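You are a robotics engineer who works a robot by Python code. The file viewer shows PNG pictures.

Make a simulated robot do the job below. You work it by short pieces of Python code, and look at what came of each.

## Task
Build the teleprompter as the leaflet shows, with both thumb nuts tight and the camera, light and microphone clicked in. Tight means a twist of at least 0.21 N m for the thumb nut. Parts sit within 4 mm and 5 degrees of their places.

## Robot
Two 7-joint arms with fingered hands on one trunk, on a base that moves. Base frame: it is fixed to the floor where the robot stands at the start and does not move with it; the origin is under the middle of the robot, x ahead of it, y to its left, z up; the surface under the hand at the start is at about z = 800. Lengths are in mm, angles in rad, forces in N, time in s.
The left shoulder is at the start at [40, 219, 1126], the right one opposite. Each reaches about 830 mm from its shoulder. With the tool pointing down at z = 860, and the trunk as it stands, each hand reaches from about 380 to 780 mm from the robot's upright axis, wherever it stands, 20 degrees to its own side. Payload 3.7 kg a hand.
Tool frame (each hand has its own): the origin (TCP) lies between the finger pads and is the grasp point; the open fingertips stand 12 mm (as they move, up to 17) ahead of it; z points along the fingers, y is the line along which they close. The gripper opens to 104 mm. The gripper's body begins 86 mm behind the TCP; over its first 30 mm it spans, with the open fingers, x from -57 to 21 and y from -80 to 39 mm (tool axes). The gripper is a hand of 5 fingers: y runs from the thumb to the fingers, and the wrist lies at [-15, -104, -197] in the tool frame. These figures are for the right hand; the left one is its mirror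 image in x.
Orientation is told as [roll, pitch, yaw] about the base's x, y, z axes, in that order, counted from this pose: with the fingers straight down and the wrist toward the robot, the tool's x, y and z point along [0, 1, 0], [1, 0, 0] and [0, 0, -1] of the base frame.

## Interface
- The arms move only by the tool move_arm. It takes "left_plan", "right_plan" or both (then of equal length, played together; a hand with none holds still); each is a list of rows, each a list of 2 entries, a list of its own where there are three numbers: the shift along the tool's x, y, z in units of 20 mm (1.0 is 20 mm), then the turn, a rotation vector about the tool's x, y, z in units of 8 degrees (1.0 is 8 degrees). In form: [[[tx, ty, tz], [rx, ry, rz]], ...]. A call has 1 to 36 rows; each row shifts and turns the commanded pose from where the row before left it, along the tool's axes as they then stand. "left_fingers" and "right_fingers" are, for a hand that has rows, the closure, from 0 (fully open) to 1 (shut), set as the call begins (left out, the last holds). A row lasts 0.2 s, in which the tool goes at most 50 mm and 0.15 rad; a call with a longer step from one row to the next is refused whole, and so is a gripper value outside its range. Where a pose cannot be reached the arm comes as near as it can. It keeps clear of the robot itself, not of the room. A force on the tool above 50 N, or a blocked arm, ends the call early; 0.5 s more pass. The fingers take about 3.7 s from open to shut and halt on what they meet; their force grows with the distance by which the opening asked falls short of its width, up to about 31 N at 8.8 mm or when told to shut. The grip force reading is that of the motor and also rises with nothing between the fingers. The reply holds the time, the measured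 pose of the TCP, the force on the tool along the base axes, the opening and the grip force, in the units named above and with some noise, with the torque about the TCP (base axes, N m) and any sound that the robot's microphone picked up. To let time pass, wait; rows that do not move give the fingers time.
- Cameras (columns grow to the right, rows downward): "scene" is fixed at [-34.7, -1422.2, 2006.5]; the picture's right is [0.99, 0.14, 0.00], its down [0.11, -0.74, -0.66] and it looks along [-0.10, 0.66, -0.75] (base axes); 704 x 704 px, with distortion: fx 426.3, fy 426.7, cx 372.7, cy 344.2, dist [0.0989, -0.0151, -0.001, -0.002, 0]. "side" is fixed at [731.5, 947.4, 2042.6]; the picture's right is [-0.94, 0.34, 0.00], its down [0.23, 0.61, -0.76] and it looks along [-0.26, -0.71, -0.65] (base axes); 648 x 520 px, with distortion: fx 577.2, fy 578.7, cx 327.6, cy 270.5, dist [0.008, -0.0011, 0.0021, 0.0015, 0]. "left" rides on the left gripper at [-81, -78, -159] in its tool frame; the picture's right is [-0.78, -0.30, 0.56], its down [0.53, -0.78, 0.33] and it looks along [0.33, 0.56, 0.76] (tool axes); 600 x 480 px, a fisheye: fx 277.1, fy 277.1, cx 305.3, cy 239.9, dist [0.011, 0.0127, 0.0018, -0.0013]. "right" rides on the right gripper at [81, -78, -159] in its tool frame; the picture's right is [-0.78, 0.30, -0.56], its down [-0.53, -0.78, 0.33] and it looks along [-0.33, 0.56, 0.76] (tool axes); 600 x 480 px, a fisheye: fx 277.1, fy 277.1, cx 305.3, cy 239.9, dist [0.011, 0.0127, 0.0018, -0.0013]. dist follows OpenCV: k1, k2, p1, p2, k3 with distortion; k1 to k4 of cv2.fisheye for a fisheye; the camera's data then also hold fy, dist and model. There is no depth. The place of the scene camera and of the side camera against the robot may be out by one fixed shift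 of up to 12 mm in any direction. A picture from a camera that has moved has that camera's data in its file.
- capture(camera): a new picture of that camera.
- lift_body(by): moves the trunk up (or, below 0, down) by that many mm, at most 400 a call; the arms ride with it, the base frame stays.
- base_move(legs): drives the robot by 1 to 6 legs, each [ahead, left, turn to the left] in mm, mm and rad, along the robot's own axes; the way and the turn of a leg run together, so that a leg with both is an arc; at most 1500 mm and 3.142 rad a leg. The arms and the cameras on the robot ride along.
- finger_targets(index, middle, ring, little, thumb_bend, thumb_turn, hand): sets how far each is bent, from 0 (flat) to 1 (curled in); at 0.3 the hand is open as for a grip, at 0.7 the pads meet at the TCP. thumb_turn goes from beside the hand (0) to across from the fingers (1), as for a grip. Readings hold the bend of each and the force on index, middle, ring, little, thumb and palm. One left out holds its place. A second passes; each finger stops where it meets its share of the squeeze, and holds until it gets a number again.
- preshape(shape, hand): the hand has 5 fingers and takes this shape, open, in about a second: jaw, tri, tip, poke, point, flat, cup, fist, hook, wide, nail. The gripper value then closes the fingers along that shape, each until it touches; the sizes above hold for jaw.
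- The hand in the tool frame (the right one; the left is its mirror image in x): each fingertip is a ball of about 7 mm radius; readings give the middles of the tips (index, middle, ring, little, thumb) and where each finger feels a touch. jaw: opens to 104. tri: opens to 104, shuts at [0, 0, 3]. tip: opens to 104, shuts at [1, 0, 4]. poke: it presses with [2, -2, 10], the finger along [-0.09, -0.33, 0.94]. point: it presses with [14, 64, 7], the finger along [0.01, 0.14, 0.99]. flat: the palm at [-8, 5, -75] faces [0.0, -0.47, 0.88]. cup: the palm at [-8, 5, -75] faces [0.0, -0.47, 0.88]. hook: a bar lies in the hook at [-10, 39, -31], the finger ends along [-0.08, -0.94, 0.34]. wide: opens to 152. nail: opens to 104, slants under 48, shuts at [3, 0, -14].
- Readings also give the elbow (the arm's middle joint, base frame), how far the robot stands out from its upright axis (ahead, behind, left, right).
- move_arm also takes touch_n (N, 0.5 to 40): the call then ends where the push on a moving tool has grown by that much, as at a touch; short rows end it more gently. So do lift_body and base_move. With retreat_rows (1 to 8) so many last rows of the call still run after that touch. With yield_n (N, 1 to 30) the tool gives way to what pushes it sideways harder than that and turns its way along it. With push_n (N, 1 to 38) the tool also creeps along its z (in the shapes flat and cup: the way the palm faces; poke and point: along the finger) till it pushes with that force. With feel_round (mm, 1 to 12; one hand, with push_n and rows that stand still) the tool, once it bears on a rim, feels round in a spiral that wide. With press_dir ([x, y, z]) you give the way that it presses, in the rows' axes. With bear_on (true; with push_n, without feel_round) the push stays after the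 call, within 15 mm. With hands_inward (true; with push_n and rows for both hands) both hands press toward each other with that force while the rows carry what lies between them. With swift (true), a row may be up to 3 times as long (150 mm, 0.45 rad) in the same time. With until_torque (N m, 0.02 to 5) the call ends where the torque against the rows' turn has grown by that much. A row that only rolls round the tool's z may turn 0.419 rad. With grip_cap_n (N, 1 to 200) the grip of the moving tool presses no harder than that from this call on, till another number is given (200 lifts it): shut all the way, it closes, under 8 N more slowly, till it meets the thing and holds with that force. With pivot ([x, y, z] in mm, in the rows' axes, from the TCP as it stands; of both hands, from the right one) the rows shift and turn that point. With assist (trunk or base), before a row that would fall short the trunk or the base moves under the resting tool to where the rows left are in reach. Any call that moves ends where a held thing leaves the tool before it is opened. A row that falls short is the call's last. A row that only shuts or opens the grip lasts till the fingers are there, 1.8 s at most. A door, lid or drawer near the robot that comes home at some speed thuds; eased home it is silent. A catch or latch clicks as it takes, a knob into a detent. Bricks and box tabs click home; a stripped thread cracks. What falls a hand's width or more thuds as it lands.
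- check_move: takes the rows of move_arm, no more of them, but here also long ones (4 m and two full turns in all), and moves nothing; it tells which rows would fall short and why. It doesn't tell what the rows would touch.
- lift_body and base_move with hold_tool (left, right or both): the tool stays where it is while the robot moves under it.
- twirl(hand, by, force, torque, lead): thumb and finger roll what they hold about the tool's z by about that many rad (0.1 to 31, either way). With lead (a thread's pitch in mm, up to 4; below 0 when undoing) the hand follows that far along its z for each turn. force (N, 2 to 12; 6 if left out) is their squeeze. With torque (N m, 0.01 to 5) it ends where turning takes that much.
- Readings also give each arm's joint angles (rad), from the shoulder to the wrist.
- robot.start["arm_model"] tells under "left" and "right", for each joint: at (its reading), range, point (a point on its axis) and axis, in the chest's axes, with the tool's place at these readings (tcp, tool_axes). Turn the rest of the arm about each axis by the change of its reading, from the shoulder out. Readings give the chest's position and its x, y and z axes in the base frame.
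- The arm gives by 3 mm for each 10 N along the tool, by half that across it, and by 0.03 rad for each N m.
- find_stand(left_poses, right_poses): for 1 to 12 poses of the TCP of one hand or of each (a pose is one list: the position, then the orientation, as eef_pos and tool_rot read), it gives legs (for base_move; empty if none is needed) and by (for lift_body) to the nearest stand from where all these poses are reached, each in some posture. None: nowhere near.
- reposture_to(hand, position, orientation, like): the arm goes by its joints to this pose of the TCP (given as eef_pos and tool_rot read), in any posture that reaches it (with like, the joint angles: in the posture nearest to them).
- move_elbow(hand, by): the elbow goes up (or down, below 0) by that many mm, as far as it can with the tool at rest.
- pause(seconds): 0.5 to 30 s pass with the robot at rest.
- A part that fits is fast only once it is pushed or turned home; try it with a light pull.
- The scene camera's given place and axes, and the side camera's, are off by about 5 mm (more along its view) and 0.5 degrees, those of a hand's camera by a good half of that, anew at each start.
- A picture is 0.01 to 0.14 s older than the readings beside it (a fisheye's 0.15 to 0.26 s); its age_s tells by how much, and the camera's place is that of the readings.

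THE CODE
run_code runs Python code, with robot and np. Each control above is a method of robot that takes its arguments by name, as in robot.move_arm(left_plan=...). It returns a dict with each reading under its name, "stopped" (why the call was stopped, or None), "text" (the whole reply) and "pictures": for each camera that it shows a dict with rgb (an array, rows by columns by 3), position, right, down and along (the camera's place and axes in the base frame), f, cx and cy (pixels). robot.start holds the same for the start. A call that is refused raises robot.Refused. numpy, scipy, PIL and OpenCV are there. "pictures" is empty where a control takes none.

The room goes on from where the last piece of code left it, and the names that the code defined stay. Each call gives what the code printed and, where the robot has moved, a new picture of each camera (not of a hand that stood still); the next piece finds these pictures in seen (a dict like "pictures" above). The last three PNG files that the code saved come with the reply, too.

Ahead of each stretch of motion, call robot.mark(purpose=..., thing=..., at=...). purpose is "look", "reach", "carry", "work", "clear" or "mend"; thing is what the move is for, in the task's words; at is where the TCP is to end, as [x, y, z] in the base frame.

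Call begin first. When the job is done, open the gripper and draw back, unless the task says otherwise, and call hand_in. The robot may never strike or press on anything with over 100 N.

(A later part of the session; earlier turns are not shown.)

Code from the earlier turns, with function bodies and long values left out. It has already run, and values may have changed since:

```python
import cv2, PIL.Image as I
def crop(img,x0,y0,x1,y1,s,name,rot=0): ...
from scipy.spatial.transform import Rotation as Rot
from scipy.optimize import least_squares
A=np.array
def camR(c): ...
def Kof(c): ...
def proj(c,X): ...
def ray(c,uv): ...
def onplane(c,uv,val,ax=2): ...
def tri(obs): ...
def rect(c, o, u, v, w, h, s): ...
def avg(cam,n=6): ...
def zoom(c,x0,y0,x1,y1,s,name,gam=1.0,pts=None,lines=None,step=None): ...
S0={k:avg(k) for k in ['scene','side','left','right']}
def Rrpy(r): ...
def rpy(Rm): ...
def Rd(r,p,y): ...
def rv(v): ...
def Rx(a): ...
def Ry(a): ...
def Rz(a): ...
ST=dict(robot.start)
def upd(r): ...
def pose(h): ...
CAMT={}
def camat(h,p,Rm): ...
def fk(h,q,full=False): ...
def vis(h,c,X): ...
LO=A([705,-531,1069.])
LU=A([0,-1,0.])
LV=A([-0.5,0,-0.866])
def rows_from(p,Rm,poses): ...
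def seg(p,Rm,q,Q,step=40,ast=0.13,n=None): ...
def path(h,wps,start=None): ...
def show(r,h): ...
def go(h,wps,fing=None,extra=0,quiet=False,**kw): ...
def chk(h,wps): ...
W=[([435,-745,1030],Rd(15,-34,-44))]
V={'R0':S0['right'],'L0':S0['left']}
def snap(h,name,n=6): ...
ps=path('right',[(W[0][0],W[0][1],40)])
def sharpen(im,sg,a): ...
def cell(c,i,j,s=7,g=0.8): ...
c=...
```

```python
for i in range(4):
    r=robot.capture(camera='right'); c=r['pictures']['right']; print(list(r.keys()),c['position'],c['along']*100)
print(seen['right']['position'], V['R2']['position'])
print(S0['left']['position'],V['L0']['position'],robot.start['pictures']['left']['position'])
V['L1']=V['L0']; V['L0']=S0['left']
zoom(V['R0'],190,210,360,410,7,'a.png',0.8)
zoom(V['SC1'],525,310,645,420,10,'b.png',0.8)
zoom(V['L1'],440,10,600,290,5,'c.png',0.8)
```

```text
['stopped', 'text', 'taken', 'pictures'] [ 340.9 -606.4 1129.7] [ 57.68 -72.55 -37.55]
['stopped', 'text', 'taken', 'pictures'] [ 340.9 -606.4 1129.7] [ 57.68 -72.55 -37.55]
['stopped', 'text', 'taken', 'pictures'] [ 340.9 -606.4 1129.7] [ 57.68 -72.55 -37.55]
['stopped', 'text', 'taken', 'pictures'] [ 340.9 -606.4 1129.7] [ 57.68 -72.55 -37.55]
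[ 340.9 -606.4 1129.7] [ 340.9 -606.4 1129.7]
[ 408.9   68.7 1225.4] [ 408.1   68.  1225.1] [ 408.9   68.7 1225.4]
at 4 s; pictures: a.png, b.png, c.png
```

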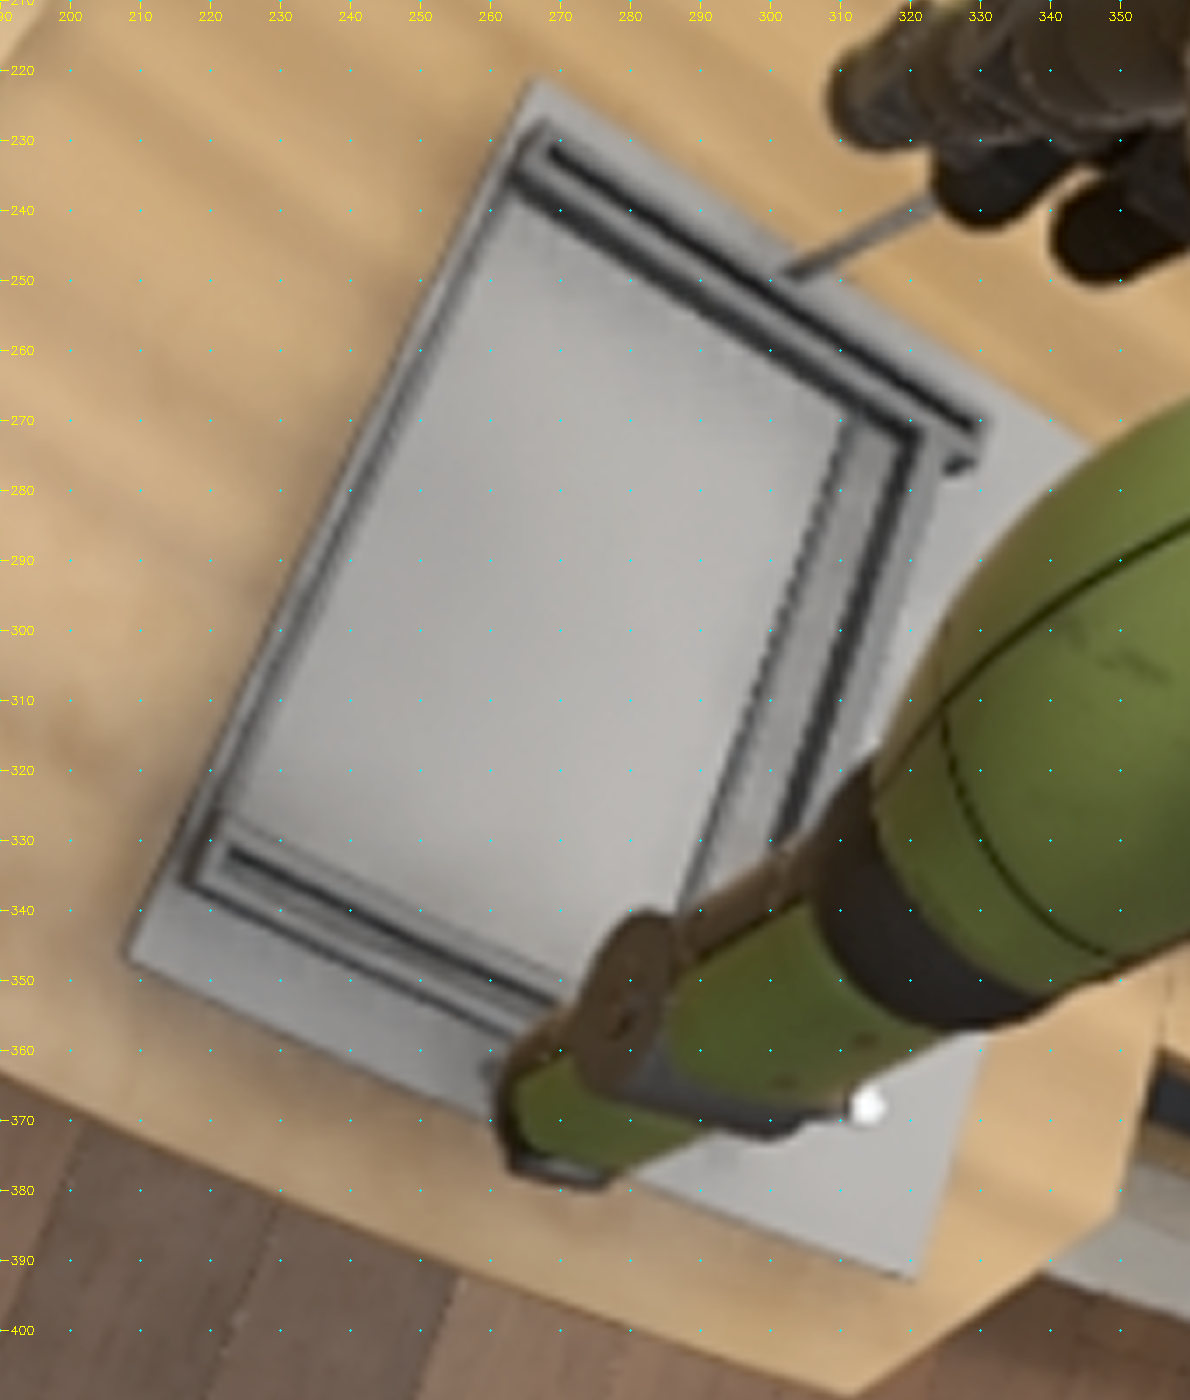

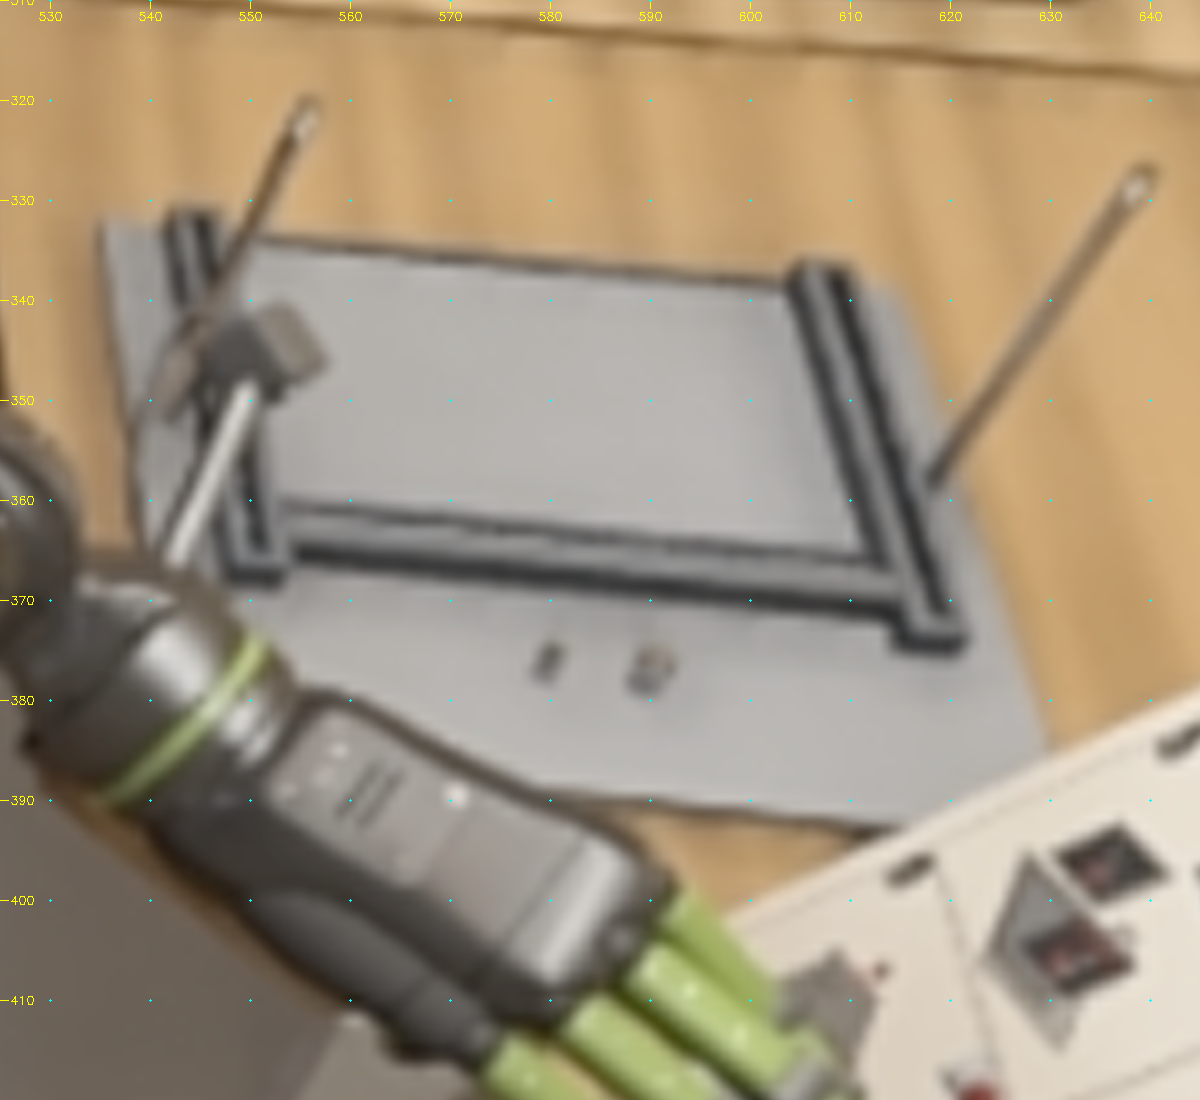

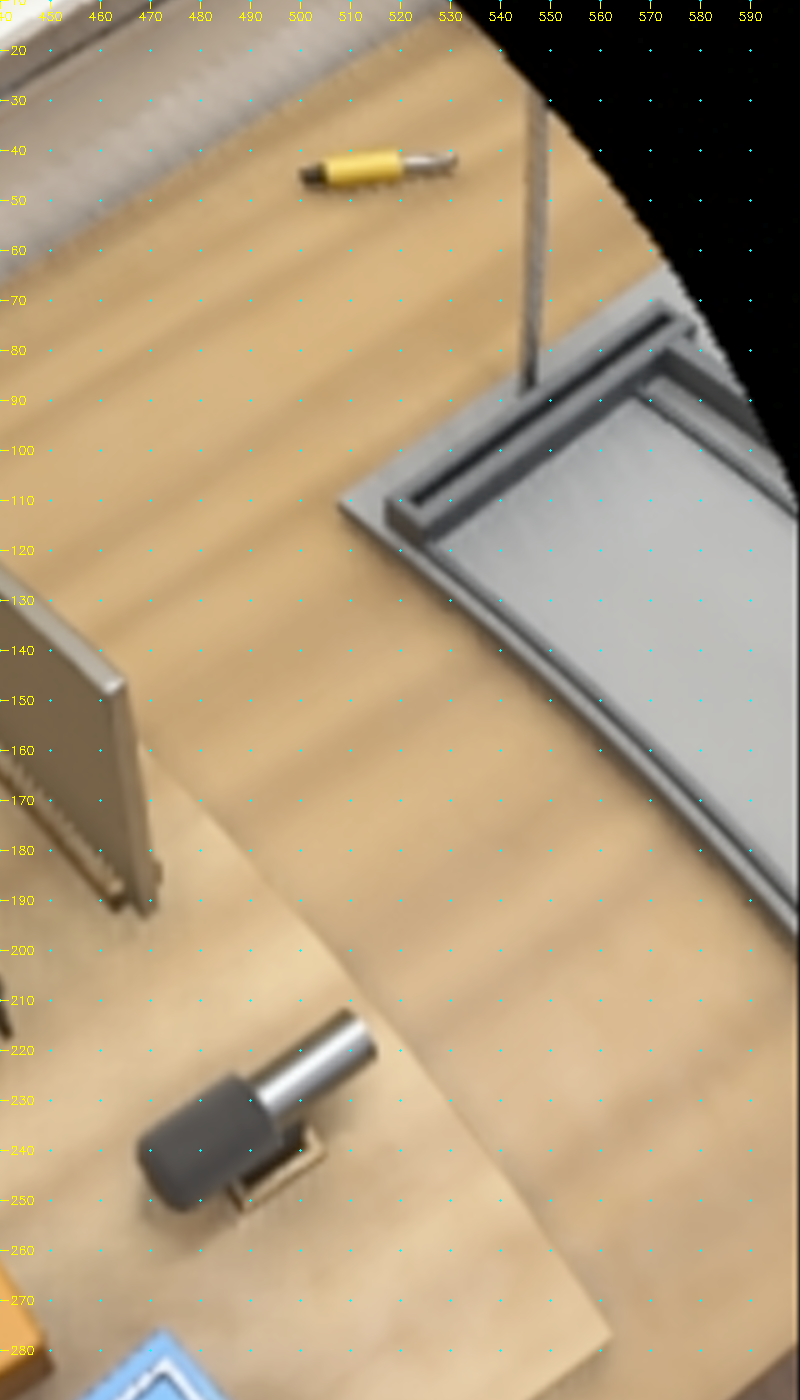

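```python
OBS={
'pFL':dict(L1=(507.3,110.3),R0=(266.4,221.0),R1=(79.5,199.0),SD0=(200.7,340.7),SC0=(614.4,338.7)),
'pNL':dict(R0=(207.5,346.6),R1=(19.7,358.2),SD0=(293,317),SC0=(535.2,332.1)),
'pNR':dict(R0=(320.7,392.7),R1=(199.5,389.5),SD0=(270,266.7),SC0=(543.2,385.2)),
'pFR':dict(R1=(204.2,237.8),SD0=(185.7,285.7)),
'rodN':dict(R0=(313.9,367.9),R1=(84,320.2),SD0=(276.7,256),SC0=(556,320.6)),
'rodF':dict(R1=(147.7,145),SD0=(190.7,276.7),SC0=(639.3,327.2)),
'sFf':dict(L1=(522.5,110.3),R0=(268,231),R1=(78,206.7)),
'sFb':dict(L1=(573.5,72.8),R0=(329.3,271.2),R1=(165.4,233.3)),
'pegB':dict(R1=(175,284.5),SC0=(591,375.7),SD0=(227,283)),
'pegS':dict(R1=(173.3,302.7),SC0=(580.3,374.6),SD0=(237,280.5)),
'plugT':dict(L1=(531.5,42),R1=(192.6,194),SD0=(151,303)),
'plugB':dict(L1=(500.5,45),R1=(169.5,173),SD0=(139.3,320.3)),
'trayNR':dict(L1=(562.4,276.7),R0=(137,309),SC0=(530,308.5)),
'trayFR':dict(R0=(247,143.3),R1=(56,134),SC0=(650.8,317.4),SD0=(151.3,372.8)),
'tblA':dict(R0=(311.4,409.3),R1=(197.3,416.5),SD0=(281,265.7)),
'tblB':dict(R0=(349,383),R1=(243.7,367),SD0=(252.5,257.3)),
'lfTL':dict(R1=(304.3,142),R2=(50.5,92.5),SD0=(162.5,210),SC0=(687,360)),
'lfBL':dict(R1=(232.5,310),R2=(36,353),SD0=(223.5,266),SC0=(591.6,405)),
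'tabN':dict(L0=(463.5,146.5),R0=(188.7,170.5),SD0=(241.7,347.7),SC0=(592,281.2)),
'tabF':dict(L0=(388.5,82.5),R0=(244.5,108),SD0=(165.5,368.2),SC0=(649.3,285.2)),
'backN':dict(L0=(427.7,177),R0=(151.5,149.5),SD0=(251,363.5),SC0=(587.5,269.2)),
'backF':dict(L0=(356.3,100),R0=(220.7,86.3),SD0=(165.7,387.5),SC0=(647.2,272.7)),
'greenN':dict(L0=(372,186.5),R0=(131,110.5),SD0=(247.5,381),SC0=(592.7,256)),
'greenF':dict(L0=(327,122.7),R0=(190,67),SD0=(178.5,400.8),SC0=(638,258)),
'redN':dict(L0=(332.5,215.5),R0=(101.5,91),SD0=(254,402.3),SC0=(589.7,246)),
'redF':dict(L0=(297.3,146),R0=(166,51),SD0=(184.3,422.5),SC0=(633.7,248)),
'glassN':dict(L0=(290.5,250.5),R0=(64,72),SD0=(272,416.7),SC0=(582.2,232.7)),
'glassF':dict(L0=(259,155.5),R0=(152.7,25),SD0=(176,446)),
'lidN':dict(SD0=(294.8,436),SC0=(570.7,223.5)),
'lidF':dict(L0=(232.3,168.5),R0=(141,9),SD0=(165,477.8),SC0=(644,226)),
'nut1':dict(L0=(363.3,277.7),R0=(74.3,148.3),SC0=(565.3,266.7)),
'nut2':dict(L0=(396,292.3),R0=(69.7,177.3),SD0=(294,421.7)),
'button':dict(L0=(326.5,326.7),R0=(21.7,133.3),SD0=(311.3,441.6),SC0=(553,245.4)),
}
def kind(n): return 'SD' if n.startswith('SD') else 'SC' if n.startswith('SC') else n[0]
KINDS=['L','R','SD','SC']
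CAL={k:np.zeros(6) for k in KINDS}
def corr(c,x):
    d=dict(c); M=camR(c); d['position']=c['position']+M@x[:3]; M=M@rv(x[3:]); d['right'],d['down'],d['along']=M.T; return d
def C(n): return corr(V[n],CAL[kind(n)])
SAMEZ=[['pFL','pNL','pNR','pFR'],['rodN','rodF'],['sFf','sFb'],['pegB','pegS'],['trayNR','trayFR'],['tblA','tblB'],['tabN','tabF'],['backN','backF'],['greenN','greenF','redN','redF'],['glassN','glassF'],['lidN','lidF']]
def BA(verbose=True,zprior=3.):
    global PT
    names=list(OBS); X0=A([tri([(C(v),A(uv)) for v,uv in OBS[n].items()])[0] for n in names])
    views=sorted({v for n in names for v in OBS[n]})
    idx={v:[i for i,n in enumerate(names) if v in OBS[n]] for v in views}
    uv={v:A([OBS[names[i]][v] for i in idx[v]]) for v in views}
    def f(x):
        cal=x[:24].reshape(4,6); X=x[24:].reshape(-1,3); r=[]
        for v in views: r.append(((proj(corr(V[v],cal[KINDS.index(kind(v))]),X[idx[v]])-uv[v])/0.35).ravel())
        r.append((cal[:2,:3]/2.5).ravel()); r.append((cal[:2,3:]/0.005).ravel()); r.append((cal[2:,:3]/9).ravel()); r.append((cal[2:,3:]/0.009).ravel())
        for g in SAMEZ:
            z=X[[names.index(n) for n in g],2]; r.append((z-z.mean())/0.3)
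        r.append([(X[names.index('tblA'),2]-800)/zprior])
        return np.concatenate(r)
    s=least_squares(f,np.r_[np.concatenate([CAL[k] for k in KINDS]),X0.ravel()],loss='soft_l1',f_scale=2,x_scale='jac')
    sd=np.sqrt(np.diag(np.linalg.inv(s.jac.T@s.jac)))
    for i,k in enumerate(KINDS): CAL[k]=s.x[6*i:6*i+6]; print(k,CAL[k][:3],np.degrees(CAL[k][3:]),'sd',sd[6*i:6*i+3],np.degrees(sd[6*i+3:6*i+6]))
    PT=dict(zip(names,s.x[24:].reshape(-1,3)))
    if verbose:
        for i,n in enumerate(names): print(n,PT[n],sd[24+3*i:27+3*i],{v:round(float(np.linalg.norm(proj(C(v),PT[n])[0]-u)),1) for v,u in OBS[n].items()})
BA(zprior=10)
```

```text
L [ 2.95 -4.38 -3.39] [ 0.02 -0.15 -0.29] sd [1.97 1.85 1.71] [0.14 0.13 0.12]
R [-0.67  0.36 -0.46] [ 0.34  0.24 -0.22] sd [1.36 1.68 1.77] [0.12 0.13 0.12]
SD [ -9.75   0.87 -21.3 ] [-0.07 -0.   -0.4 ] sd [4.16 4.12 5.68] [0.13 0.14 0.14]
SC [ 13.04 -10.89 -24.65] [-0.65 -0.55  0.44] sd [4.74 4.83 6.  ] [0.16 0.17 0.14]
pFL [ 700.8  -225.6   805.18] [2.44 2.17 2.2 ] {'L1': 0.3, 'R0': 0.4, 'R1': 0.7, 'SD0': 0.4, 'SC0': 0.4}
pNL [ 419.25 -228.38  805.07] [1.78 1.74 2.2 ] {'R0': 0.3, 'R1': 0.7, 'SD0': 0.4, 'SC0': 0.6}
pNR [ 422.24 -478.5   805.02] [1.83 1.96 2.2 ] {'R0': 0.4, 'R1': 0.5, 'SD0': 0.3, 'SC0': 0.6}
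pFR [ 703.96 -476.12  805.22] [2.8  2.34 2.2 ] {'R1': 0.3, 'SD0': 0.5}
rodN [ 432.22 -327.55  970.22] [1.67 1.74 1.91] {'R0': 1.4, 'R1': 0.7, 'SD0': 0.7, 'SC0': 0.7}
rodF [ 689.77 -324.27  969.93] [2.48 2.12 1.92] {'R1': 0.0, 'SD0': 0.7, 'SC0': 0.6}
sFf [ 669.93 -234.75  822.47] [2.36 2.1  2.2 ] {'L1': 0.2, 'R0': 0.1, 'R1': 0.2}
sFb [ 672.33 -398.04  822.46] [2.54 2.19 2.2 ] {'L1': 0.2, 'R0': 0.3, 'R1': 0.1}
pegB [ 578.04 -429.14  820.57] [2.24 2.04 2.23] {'R1': 0.1, 'SC0': 0.3, 'SD0': 0.2}
pegS [ 545.3  -429.56  820.62] [2.14 2.   2.23] {'R1': 0.1, 'SC0': 0.2, 'SD0': 0.1}
plugT [ 817.16 -437.48  803.57] [3.04 2.51 2.36] {'L1': 0.3, 'R1': 0.4, 'SD0': 0.3}
plugB [ 859.61 -373.91  803.87] [3.1  2.52 2.35] {'L1': 0.2, 'R1': 0.1, 'SD0': 0.4}
trayNR [416.92 -95.75 804.34] [1.84 1.8  2.58] {'L1': 0.4, 'R0': 0.5, 'SC0': 1.1}
trayFR [854.5  -94.97 804.65] [3.09 2.6  2.57] {'R0': 0.4, 'R1': 1.5, 'SC0': 0.2, 'SD0': 17.7}
tblA [ 383.36 -475.79  797.09] [1.75 1.97 2.59] {'R0': 0.4, 'R1': 0.4, 'SD0': 0.9}
tblB [ 464.87 -554.92  797.07] [2.07 2.28 2.59] {'R0': 0.3, 'R1': 0.2, 'SD0': 0.2}
lfTL [ 721.85 -538.79 1062.26] [2.64 2.41 1.79] {'R1': 1.4, 'R2': 4.5, 'SD0': 0.3, 'SC0': 1.3}
lfBL [ 568.72 -543.06  797.39] [2.36 2.31 2.54] {'R1': 1.9, 'R2': 2.1, 'SD0': 0.5, 'SC0': 1.9}
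tabN [610.77 -54.7  926.17] [2.09 2.02 2.21] {'L0': 0.5, 'R0': 0.2, 'SD0': 0.7, 'SC0': 0.6}
tabF [805.41 -52.46 926.09] [2.68 2.37 2.2 ] {'L0': 0.6, 'R0': 0.2, 'SD0': 0.6, 'SC0': 0.3}
backN [600.99   9.92 930.53] [2.08 2.05 2.23] {'L0': 0.1, 'R0': 0.2, 'SD0': 0.1, 'SC0': 0.5}
backF [812.15  12.58 930.52] [2.7  2.44 2.22] {'L0': 0.3, 'R0': 0.2, 'SD0': 0.2, 'SC0': 0.1}
greenN [624.72  75.14 947.71] [2.17 2.17 2.23] {'L0': 0.3, 'R0': 0.2, 'SD0': 0.3, 'SC0': 0.2}
greenF [787.23  77.28 947.65] [2.68 2.48 2.23] {'L0': 0.4, 'R0': 0.7, 'SD0': 0.8, 'SC0': 0.2}
redN [623.46 139.05 947.53] [2.19 2.28 2.24] {'L0': 0.7, 'R0': 0.2, 'SD0': 0.6, 'SC0': 0.4}
redF [785.93 140.11 947.78] [2.65 2.57 2.24] {'L0': 0.3, 'R0': 0.5, 'SD0': 0.2, 'SC0': 0.2}
glassN [599.86 203.15 965.71] [2.2  2.36 2.28] {'L0': 0.6, 'R0': 0.3, 'SD0': 0.6, 'SC0': 0.1}
glassF [811.36 205.42 965.7 ] [2.77 2.74 2.28] {'L0': 0.1, 'R0': 0.2, 'SD0': 0.1}
lidN [565.14 266.97 964.07] [2.31 2.57 2.39] {'SD0': 0.1, 'SC0': 0.2}
lidF [843.27 270.79 964.02] [2.88 2.94 2.36] {'L0': 0.5, 'R0': 0.3, 'SD0': 0.2, 'SC0': 0.7}
nut1 [581.35 171.52 815.81] [2.43 2.45 3.31] {'L0': 0.1, 'R0': 0.3, 'SC0': 0.6}
nut2 [531.4  133.35 817.46] [2.16 2.13 2.72] {'L0': 0.1, 'R0': 0.2, 'SD0': 0.4}
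button [518.77 236.27 873.27] [2.17 2.31 2.59] {'L0': 0.1, 'R0': 0.2, 'SD0': 0.1, 'SC0': 0.1}
at 4 s; pictures: none, as the robot has not moved
```

```python
del OBS['trayFR']['SD0']
NOM={'left':A([-81,-78,-159.]),'right':A([81,-78,-159.])}
def tcp_of(c,h):
    Rm=camR(c)@CAMR[h].T; return c['position']-Rm@NOM[h],Rm
Mx=np.diag([-1,1,1.])
Rs=[V[k]['pose'][1].T@camR(V[k]) for k in ['R0','R1','R2']]+[Mx@V[k]['pose'][1].T@camR(V[k])@Mx for k in ['L0','L1']]
Rr=Rot.from_matrix(Rs).mean().as_matrix(); print(Rr*100)
CAMR={'right':Rr,'left':Mx@Rr@Mx}
def tips(h,n):
    p,Rm=tcp_of(V[n],h); return p+A(ST[h+'_fingertips'])@Rm.T
zoom(V['R2'],20,80,320,370,4.5,'a.png',0.9)
zoom(V['R1'],220,130,420,390,5,'b.png',0.8,pts=tips('right','R1'))
zoom(V['L1'],220,180,400,400,5,'c.png',0.6,pts=tips('left','L1'))
print(proj(C('L1'),tips('left','L1')),proj(V['L1'],tips('left','L1')))
print(proj(C('R1'),tips('right','R1')),proj(V['R1'],tips('right','R1')))
```

```text
[[-77.66 -53.44 -33.36]
 [ 29.62 -77.71  55.53]
 [-55.6   33.24  76.18]]
[[292.44 231.12]
 [277.44 240.83]
 [259.93 249.15]
 [232.96 253.64]
 [333.29 375.03]] [[295.13 225.55]
 [279.84 235.64]
 [262.01 244.29]
 [234.66 248.82]
 [338.71 371.05]]
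[[315.49 226.73]
 [329.87 237.53]
 [348.94 247.17]
 [375.65 250.67]
 [272.15 371.85]] [[315.8  225.46]
 [330.27 236.21]
 [349.44 245.81]
 [376.21 249.26]
 [272.64 371.07]]
at 4 s; pictures: a.png, b.png, c.png
```

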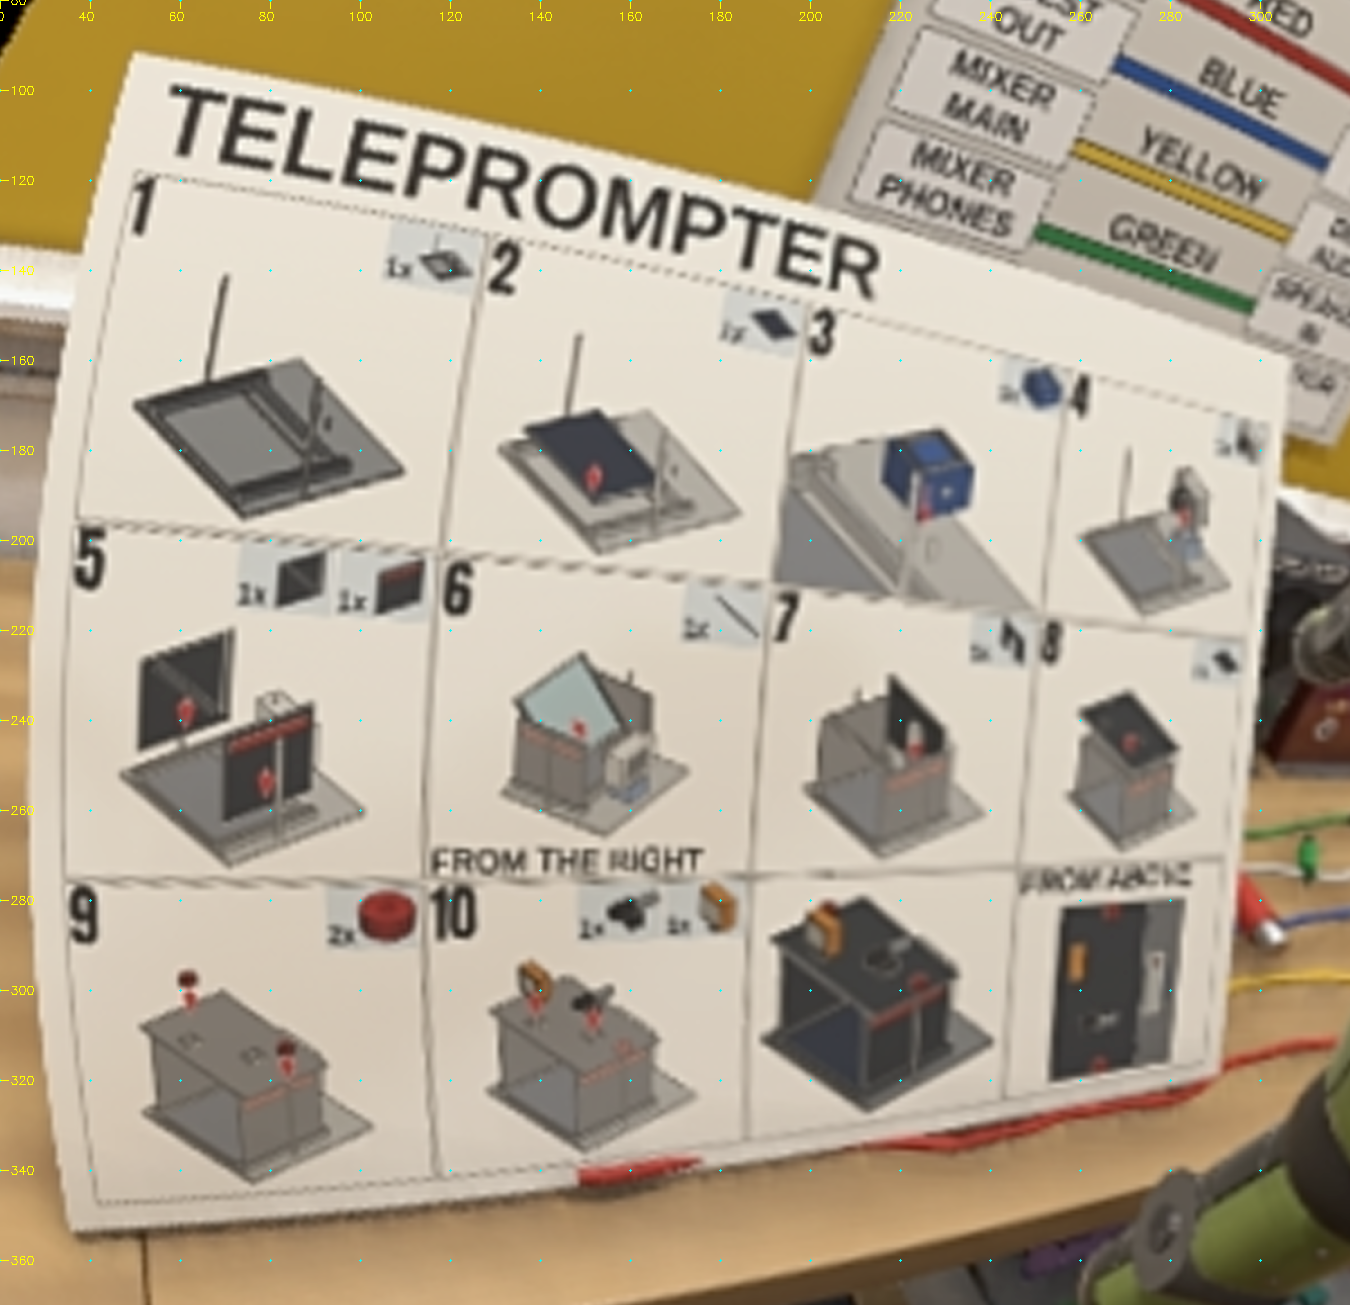

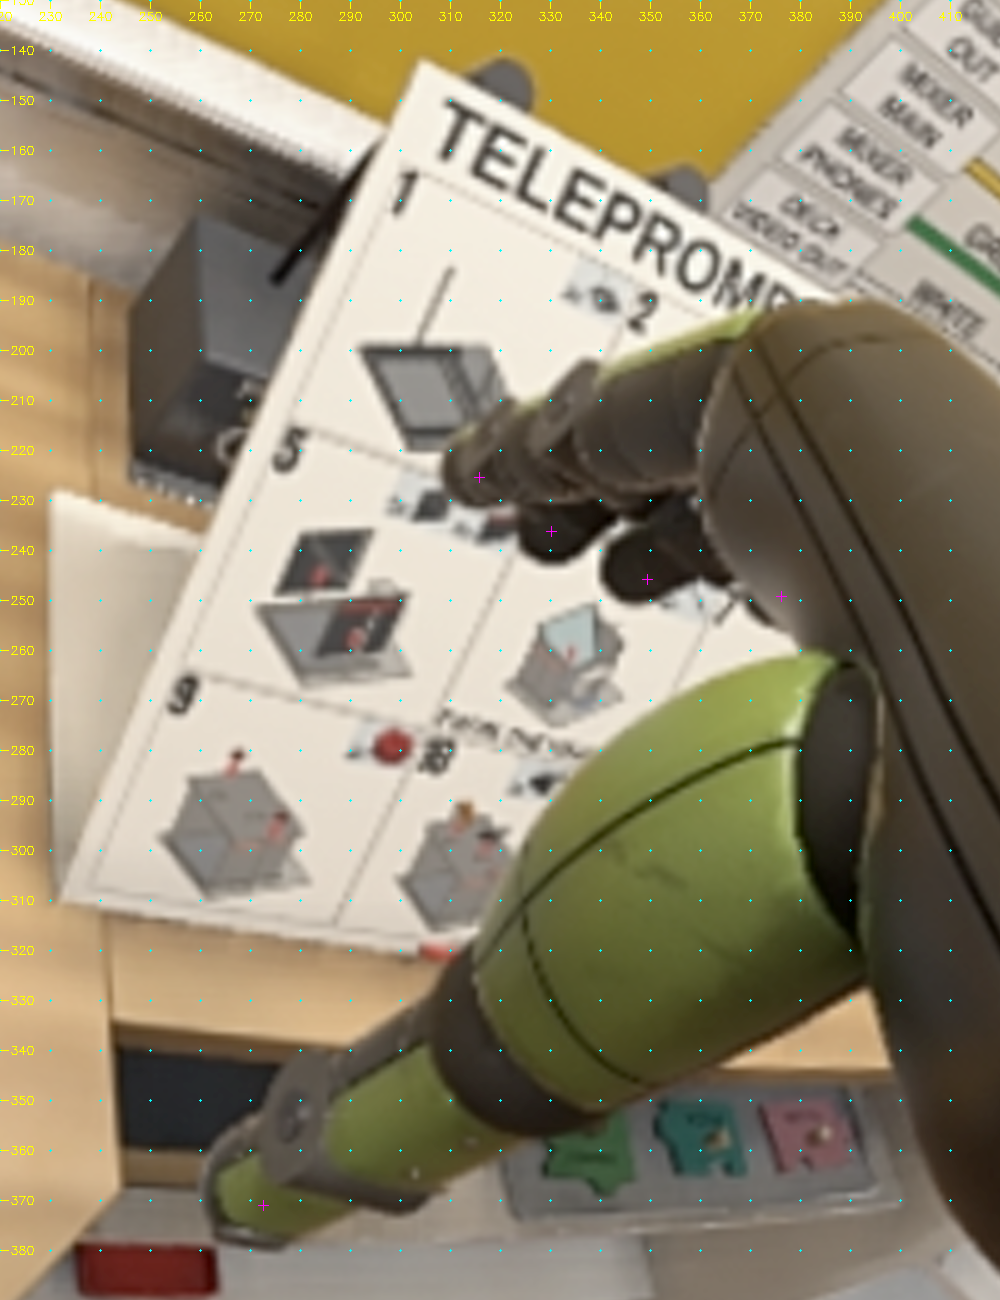

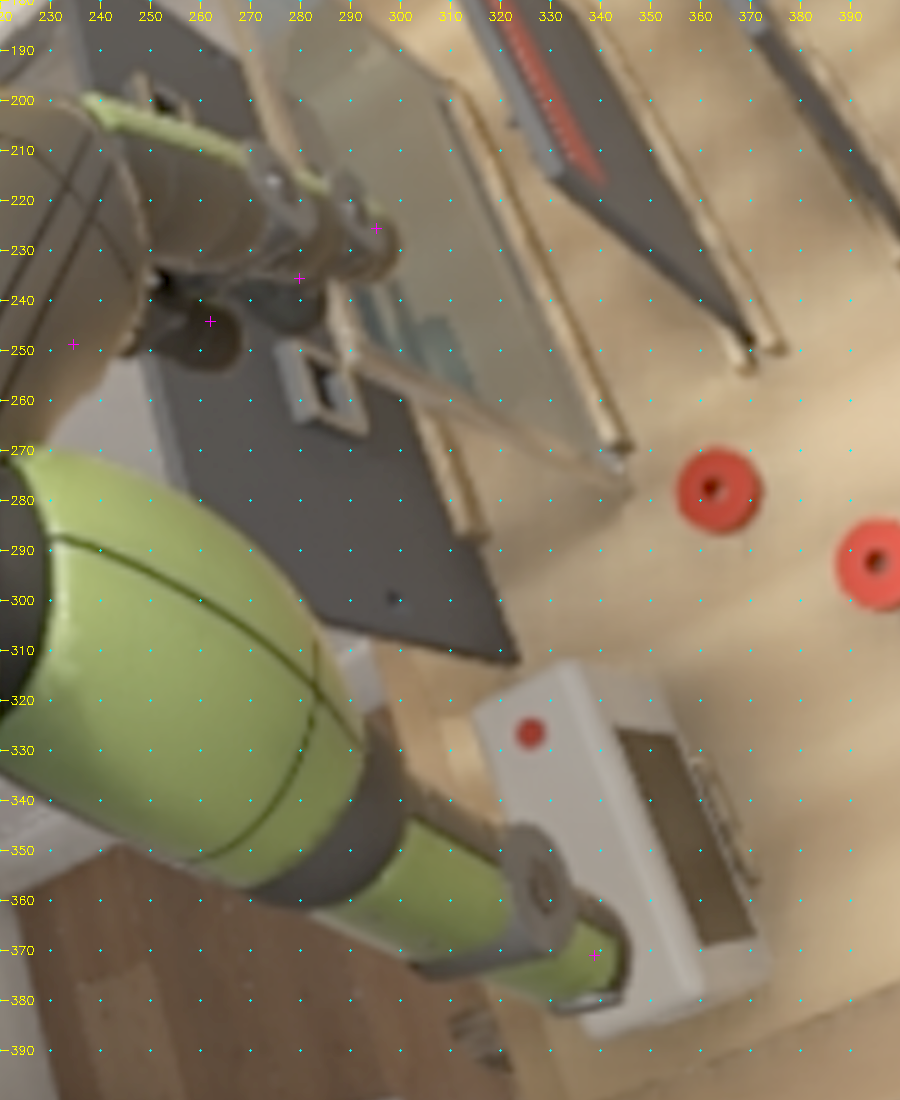

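```python
OBS['lfTL'].update(R2=(49.7,91.5),R1=(304.2,141.6)); OBS['lfBL'].update(R2=(36,353.3),R1=(232,310))
OBS['lfTL']['SC0']=(580+(743-95+.5)/6-.5,350+58.5/6-.5); OBS['lfBL']['SC0']=(580+(743-675+.5)/6-.5,350+332.5/6-.5)
OBS['ic1']=dict(R2=(106,283.3),R1=(298.4,279.2),SC0=(622.9,420.75))
OBS['ic2']=dict(R2=(61.7,297.5),R1=(267.4,281),SC0=(613,407))
OBS['ic3']=dict(R2=(70,140.8),R1=(310.4,183.4))
def s0(xp,yp): return (580+(743-yp+.5)/6-.5,350+(xp+.5)/6-.5)
OBS['ic4']=dict(R2=(259.2,293.7),SC0=s0(935,392))
OBS['lfBR']=dict(R2=(291,318.7),SC0=s0(1153,462),SD0=(201,201))
TIPO={'R1':(tips('right','R1')[[0,1,2,4]],A([(315.3,224),(330,235),(347.7,243.3),(270.5,369.5)])),
      'L1':(tips('left','L1')[[0,1,2,4]],A([(292.5,229.5),(278,239.5),(260.5,247.3),(335.5,372.5)]))}
def BA(verbose=True,zprior=3.,vs=(0.7,0.001)):
    global PT,PV
    names=list(OBS); X0=A([tri([(C(v),A(uv)) for v,uv in OBS[n].items()])[0] for n in names])
    views=sorted({v for n in names for v in OBS[n]}); hv=[v for v in views if kind(v) in 'LR']
    idx={v:[i for i,n in enumerate(names) if v in OBS[n]] for v in views}
    uv={v:A([OBS[names[i]][v] for i in idx[v]]) for v in views}; o=24+6*len(hv)
    def f(x):
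        cal=x[:24].reshape(4,6); pv=x[24:o].reshape(-1,6); X=x[o:].reshape(-1,3); r=[]
        for v in views: r.append(((proj(corr(V[v],cal[KINDS.index(kind(v))]+(pv[hv.index(v)] if v in hv else 0)),X[idx[v]])-uv[v])/0.35).ravel())
        for v,(Xt,u) in TIPO.items(): r.append(((proj(corr(V[v],cal[KINDS.index(kind(v))]),Xt)-u)/2.0).ravel())
        r.append((cal[:2,:3]/2.5).ravel()); r.append((cal[:2,3:]/0.005).ravel()); r.append((cal[2:,:3]/9).ravel()); r.append((cal[2:,3:]/0.009).ravel())
        r.append((pv[:,:3]/vs[0]).ravel()); r.append((pv[:,3:]/vs[1]).ravel())
        for g in SAMEZ:
            z=X[[names.index(n) for n in g],2]; r.append((z-z.mean())/0.3)
        r.append([(X[names.index('tblA'),2]-800)/zprior])
        return np.concatenate(r)
    s=least_squares(f,np.r_[np.concatenate([CAL[k] for k in KINDS]),np.zeros(6*len(hv)),X0.ravel()],loss='soft_l1',f_scale=2,x_scale='jac')
    sd=np.sqrt(np.diag(np.linalg.inv(s.jac.T@s.jac))); print('cost',s.cost)
    for i,k in enumerate(KINDS): CAL[k]=s.x[6*i:6*i+6]; print(k,CAL[k][:3],np.degrees(CAL[k][3:]),'sd',sd[6*i:6*i+3],np.degrees(sd[6*i+3:6*i+6]))
    PV=dict(zip(hv,s.x[24:o].reshape(-1,6)))
    for v in hv: print(v,PV[v][:3],np.degrees(PV[v][3:]))
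    PT=dict(zip(names,s.x[o:].reshape(-1,3)))
    for i,n in enumerate(names):
        if verbose is True or (verbose and n in verbose): print(n,PT[n],{v:round(float(np.linalg.norm(proj(corr(V[v],CAL[kind(v)]+PV.get(v,0)),PT[n])[0]-u)),1) for v,u in OBS[n].items()})
BA(zprior=5)
```

```text
cost 99.39091492855354
L [ 1.97 -2.73 -4.65] [ 0.06  0.01 -0.07] sd [0.89 0.88 1.45] [0.14 0.14 0.11]
R [ 0.34  1.54 -2.88] [ 0.04  0.15 -0.28] sd [0.79 0.82 1.38] [0.11 0.12 0.1 ]
SD [ -7.65   7.93 -26.19] [ 0.19  0.05 -0.16] sd [3.39 3.96 5.33] [0.12 0.12 0.12]
SC [  4.37  -4.12 -23.1 ] [-0.43 -0.38  0.5 ] sd [4.04 4.26 5.59] [0.13 0.14 0.12]
L0 [ 0.03  0.28 -0.07] [-0.01 -0.02  0.02]
L1 [ 0.22 -0.37 -0.26] [ 0.01  0.02 -0.02]
R0 [-0.05 -0.6  -0.6 ] [0.02 0.01 0.03]
R1 [2.2  0.11 2.55] [-0.01  0.1  -0.02]
R2 [-1.36  0.98 -1.69] [-0.02 -0.11 -0.03]
pFL [ 698.62 -228.14  803.59] {'L1': 0.4, 'R0': 0.3, 'R1': 0.5, 'SD0': 0.5, 'SC0': 0.4}
pNL [ 416.02 -230.46  803.48] {'R0': 0.4, 'R1': 0.4, 'SD0': 0.4, 'SC0': 0.5}
pNR [ 418.37 -482.17  803.57] {'R0': 0.3, 'R1': 0.2, 'SD0': 0.1, 'SC0': 0.2}
pFR [ 700.92 -480.4   803.7 ] {'R1': 0.3, 'SD0': 0.7}
rodN [ 429.68 -330.49  969.97] {'R0': 1.0, 'R1': 0.4, 'SD0': 0.3, 'SC0': 0.3}
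rodF [ 686.37 -328.13  969.67] {'R1': 0.1, 'SD0': 0.9, 'SC0': 0.4}
sFf [ 668.48 -237.58  819.83] {'L1': 0.3, 'R0': 0.5, 'R1': 0.3}
sFb [ 670.37 -402.03  819.87] {'L1': 0.0, 'R0': 0.1, 'R1': 0.1}
pegB [ 574.28 -432.6   820.5 ] {'R1': 0.1, 'SC0': 0.0, 'SD0': 0.2}
pegS [ 541.61 -432.97  820.55] {'R1': 0.3, 'SC0': 0.4, 'SD0': 0.1}
plugT [ 814.68 -441.93  801.8 ] {'L1': 0.2, 'R1': 0.2, 'SD0': 0.1}
plugB [ 857.66 -378.3   801.72] {'L1': 0.2, 'R1': 0.2, 'SD0': 0.1}
trayNR [413.74 -96.47 801.14] {'L1': 0.1, 'R0': 0.2, 'SC0': 0.6}
trayFR [853.45 -95.45 801.28] {'R0': 0.4, 'R1': 0.5, 'SC0': 0.1}
tblA [ 379.32 -479.12  796.72] {'R0': 0.4, 'R1': 0.2, 'SD0': 0.8}
tblB [ 460.89 -558.53  796.72] {'R0': 0.3, 'R1': 0.1, 'SD0': 0.3}
lfTL [ 717.15 -539.37 1062.28] {'R1': 0.2, 'R2': 0.2, 'SD0': 1.2, 'SC0': 0.5}
lfBL [ 561.82 -541.07  800.52] {'R1': 0.5, 'R2': 0.2, 'SD0': 0.7, 'SC0': 0.2}
tabN [608.92 -54.93 924.98] {'L0': 0.3, 'R0': 0.3, 'SD0': 0.7, 'SC0': 0.5}
tabF [803.99 -53.34 924.92] {'L0': 0.5, 'R0': 0.2, 'SD0': 0.4, 'SC0': 0.4}
backN [599.28  10.15 929.36] {'L0': 0.1, 'R0': 0.2, 'SD0': 0.1, 'SC0': 0.4}
backF [810.96  12.   929.35] {'L0': 0.3, 'R0': 0.2, 'SD0': 0.2, 'SC0': 0.1}
greenN [623.37  75.7  946.62] {'L0': 0.3, 'R0': 0.2, 'SD0': 0.4, 'SC0': 0.3}
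greenF [786.24  77.14 946.56] {'L0': 0.4, 'R0': 0.7, 'SD0': 0.8, 'SC0': 0.1}
redN [622.33 140.   946.45] {'L0': 0.7, 'R0': 0.2, 'SD0': 0.5, 'SC0': 0.4}
redF [785.16 140.29 946.68] {'L0': 0.2, 'R0': 0.4, 'SD0': 0.2, 'SC0': 0.2}
glassN [598.93 204.66 964.64] {'L0': 0.6, 'R0': 0.3, 'SD0': 0.7, 'SC0': 0.2}
glassF [810.89 205.84 964.61] {'L0': 0.0, 'R0': 0.1, 'SD0': 0.2}
lidN [564.32 268.83 962.82] {'SD0': 0.0, 'SC0': 0.1}
lidF [843.12 271.45 962.78] {'L0': 0.3, 'R0': 0.4, 'SD0': 0.2, 'SC0': 0.8}
nut1 [579.76 172.89 813.95] {'L0': 0.1, 'R0': 0.2, 'SC0': 0.3}
nut2 [529.35 134.48 816.01] {'L0': 0.0, 'R0': 0.1, 'SD0': 0.1}
button [517.26 238.14 872.03] {'L0': 0.1, 'R0': 0.2, 'SD0': 0.1, 'SC0': 0.2}
ic1 [ 605.6  -639.69  874.35] {'R2': 0.1, 'R1': 0.1, 'SC0': 0.1}
ic2 [ 596.84 -582.48  860.03] {'R2': 0.2, 'R1': 0.1, 'SC0': 0.2}
ic3 [ 688.1  -579.54 1015.63] {'R2': 0.1, 'R1': 0.1}
ic4 [ 593.34 -884.97  849.05] {'R2': 0.1, 'SC0': 0.2}
lfBR [ 563.83 -965.32  799.34] {'R2': 0.2, 'SC0': 0.4, 'SD0': 1.3}
at 4 s; pictures: none, as the robot has not moved
```

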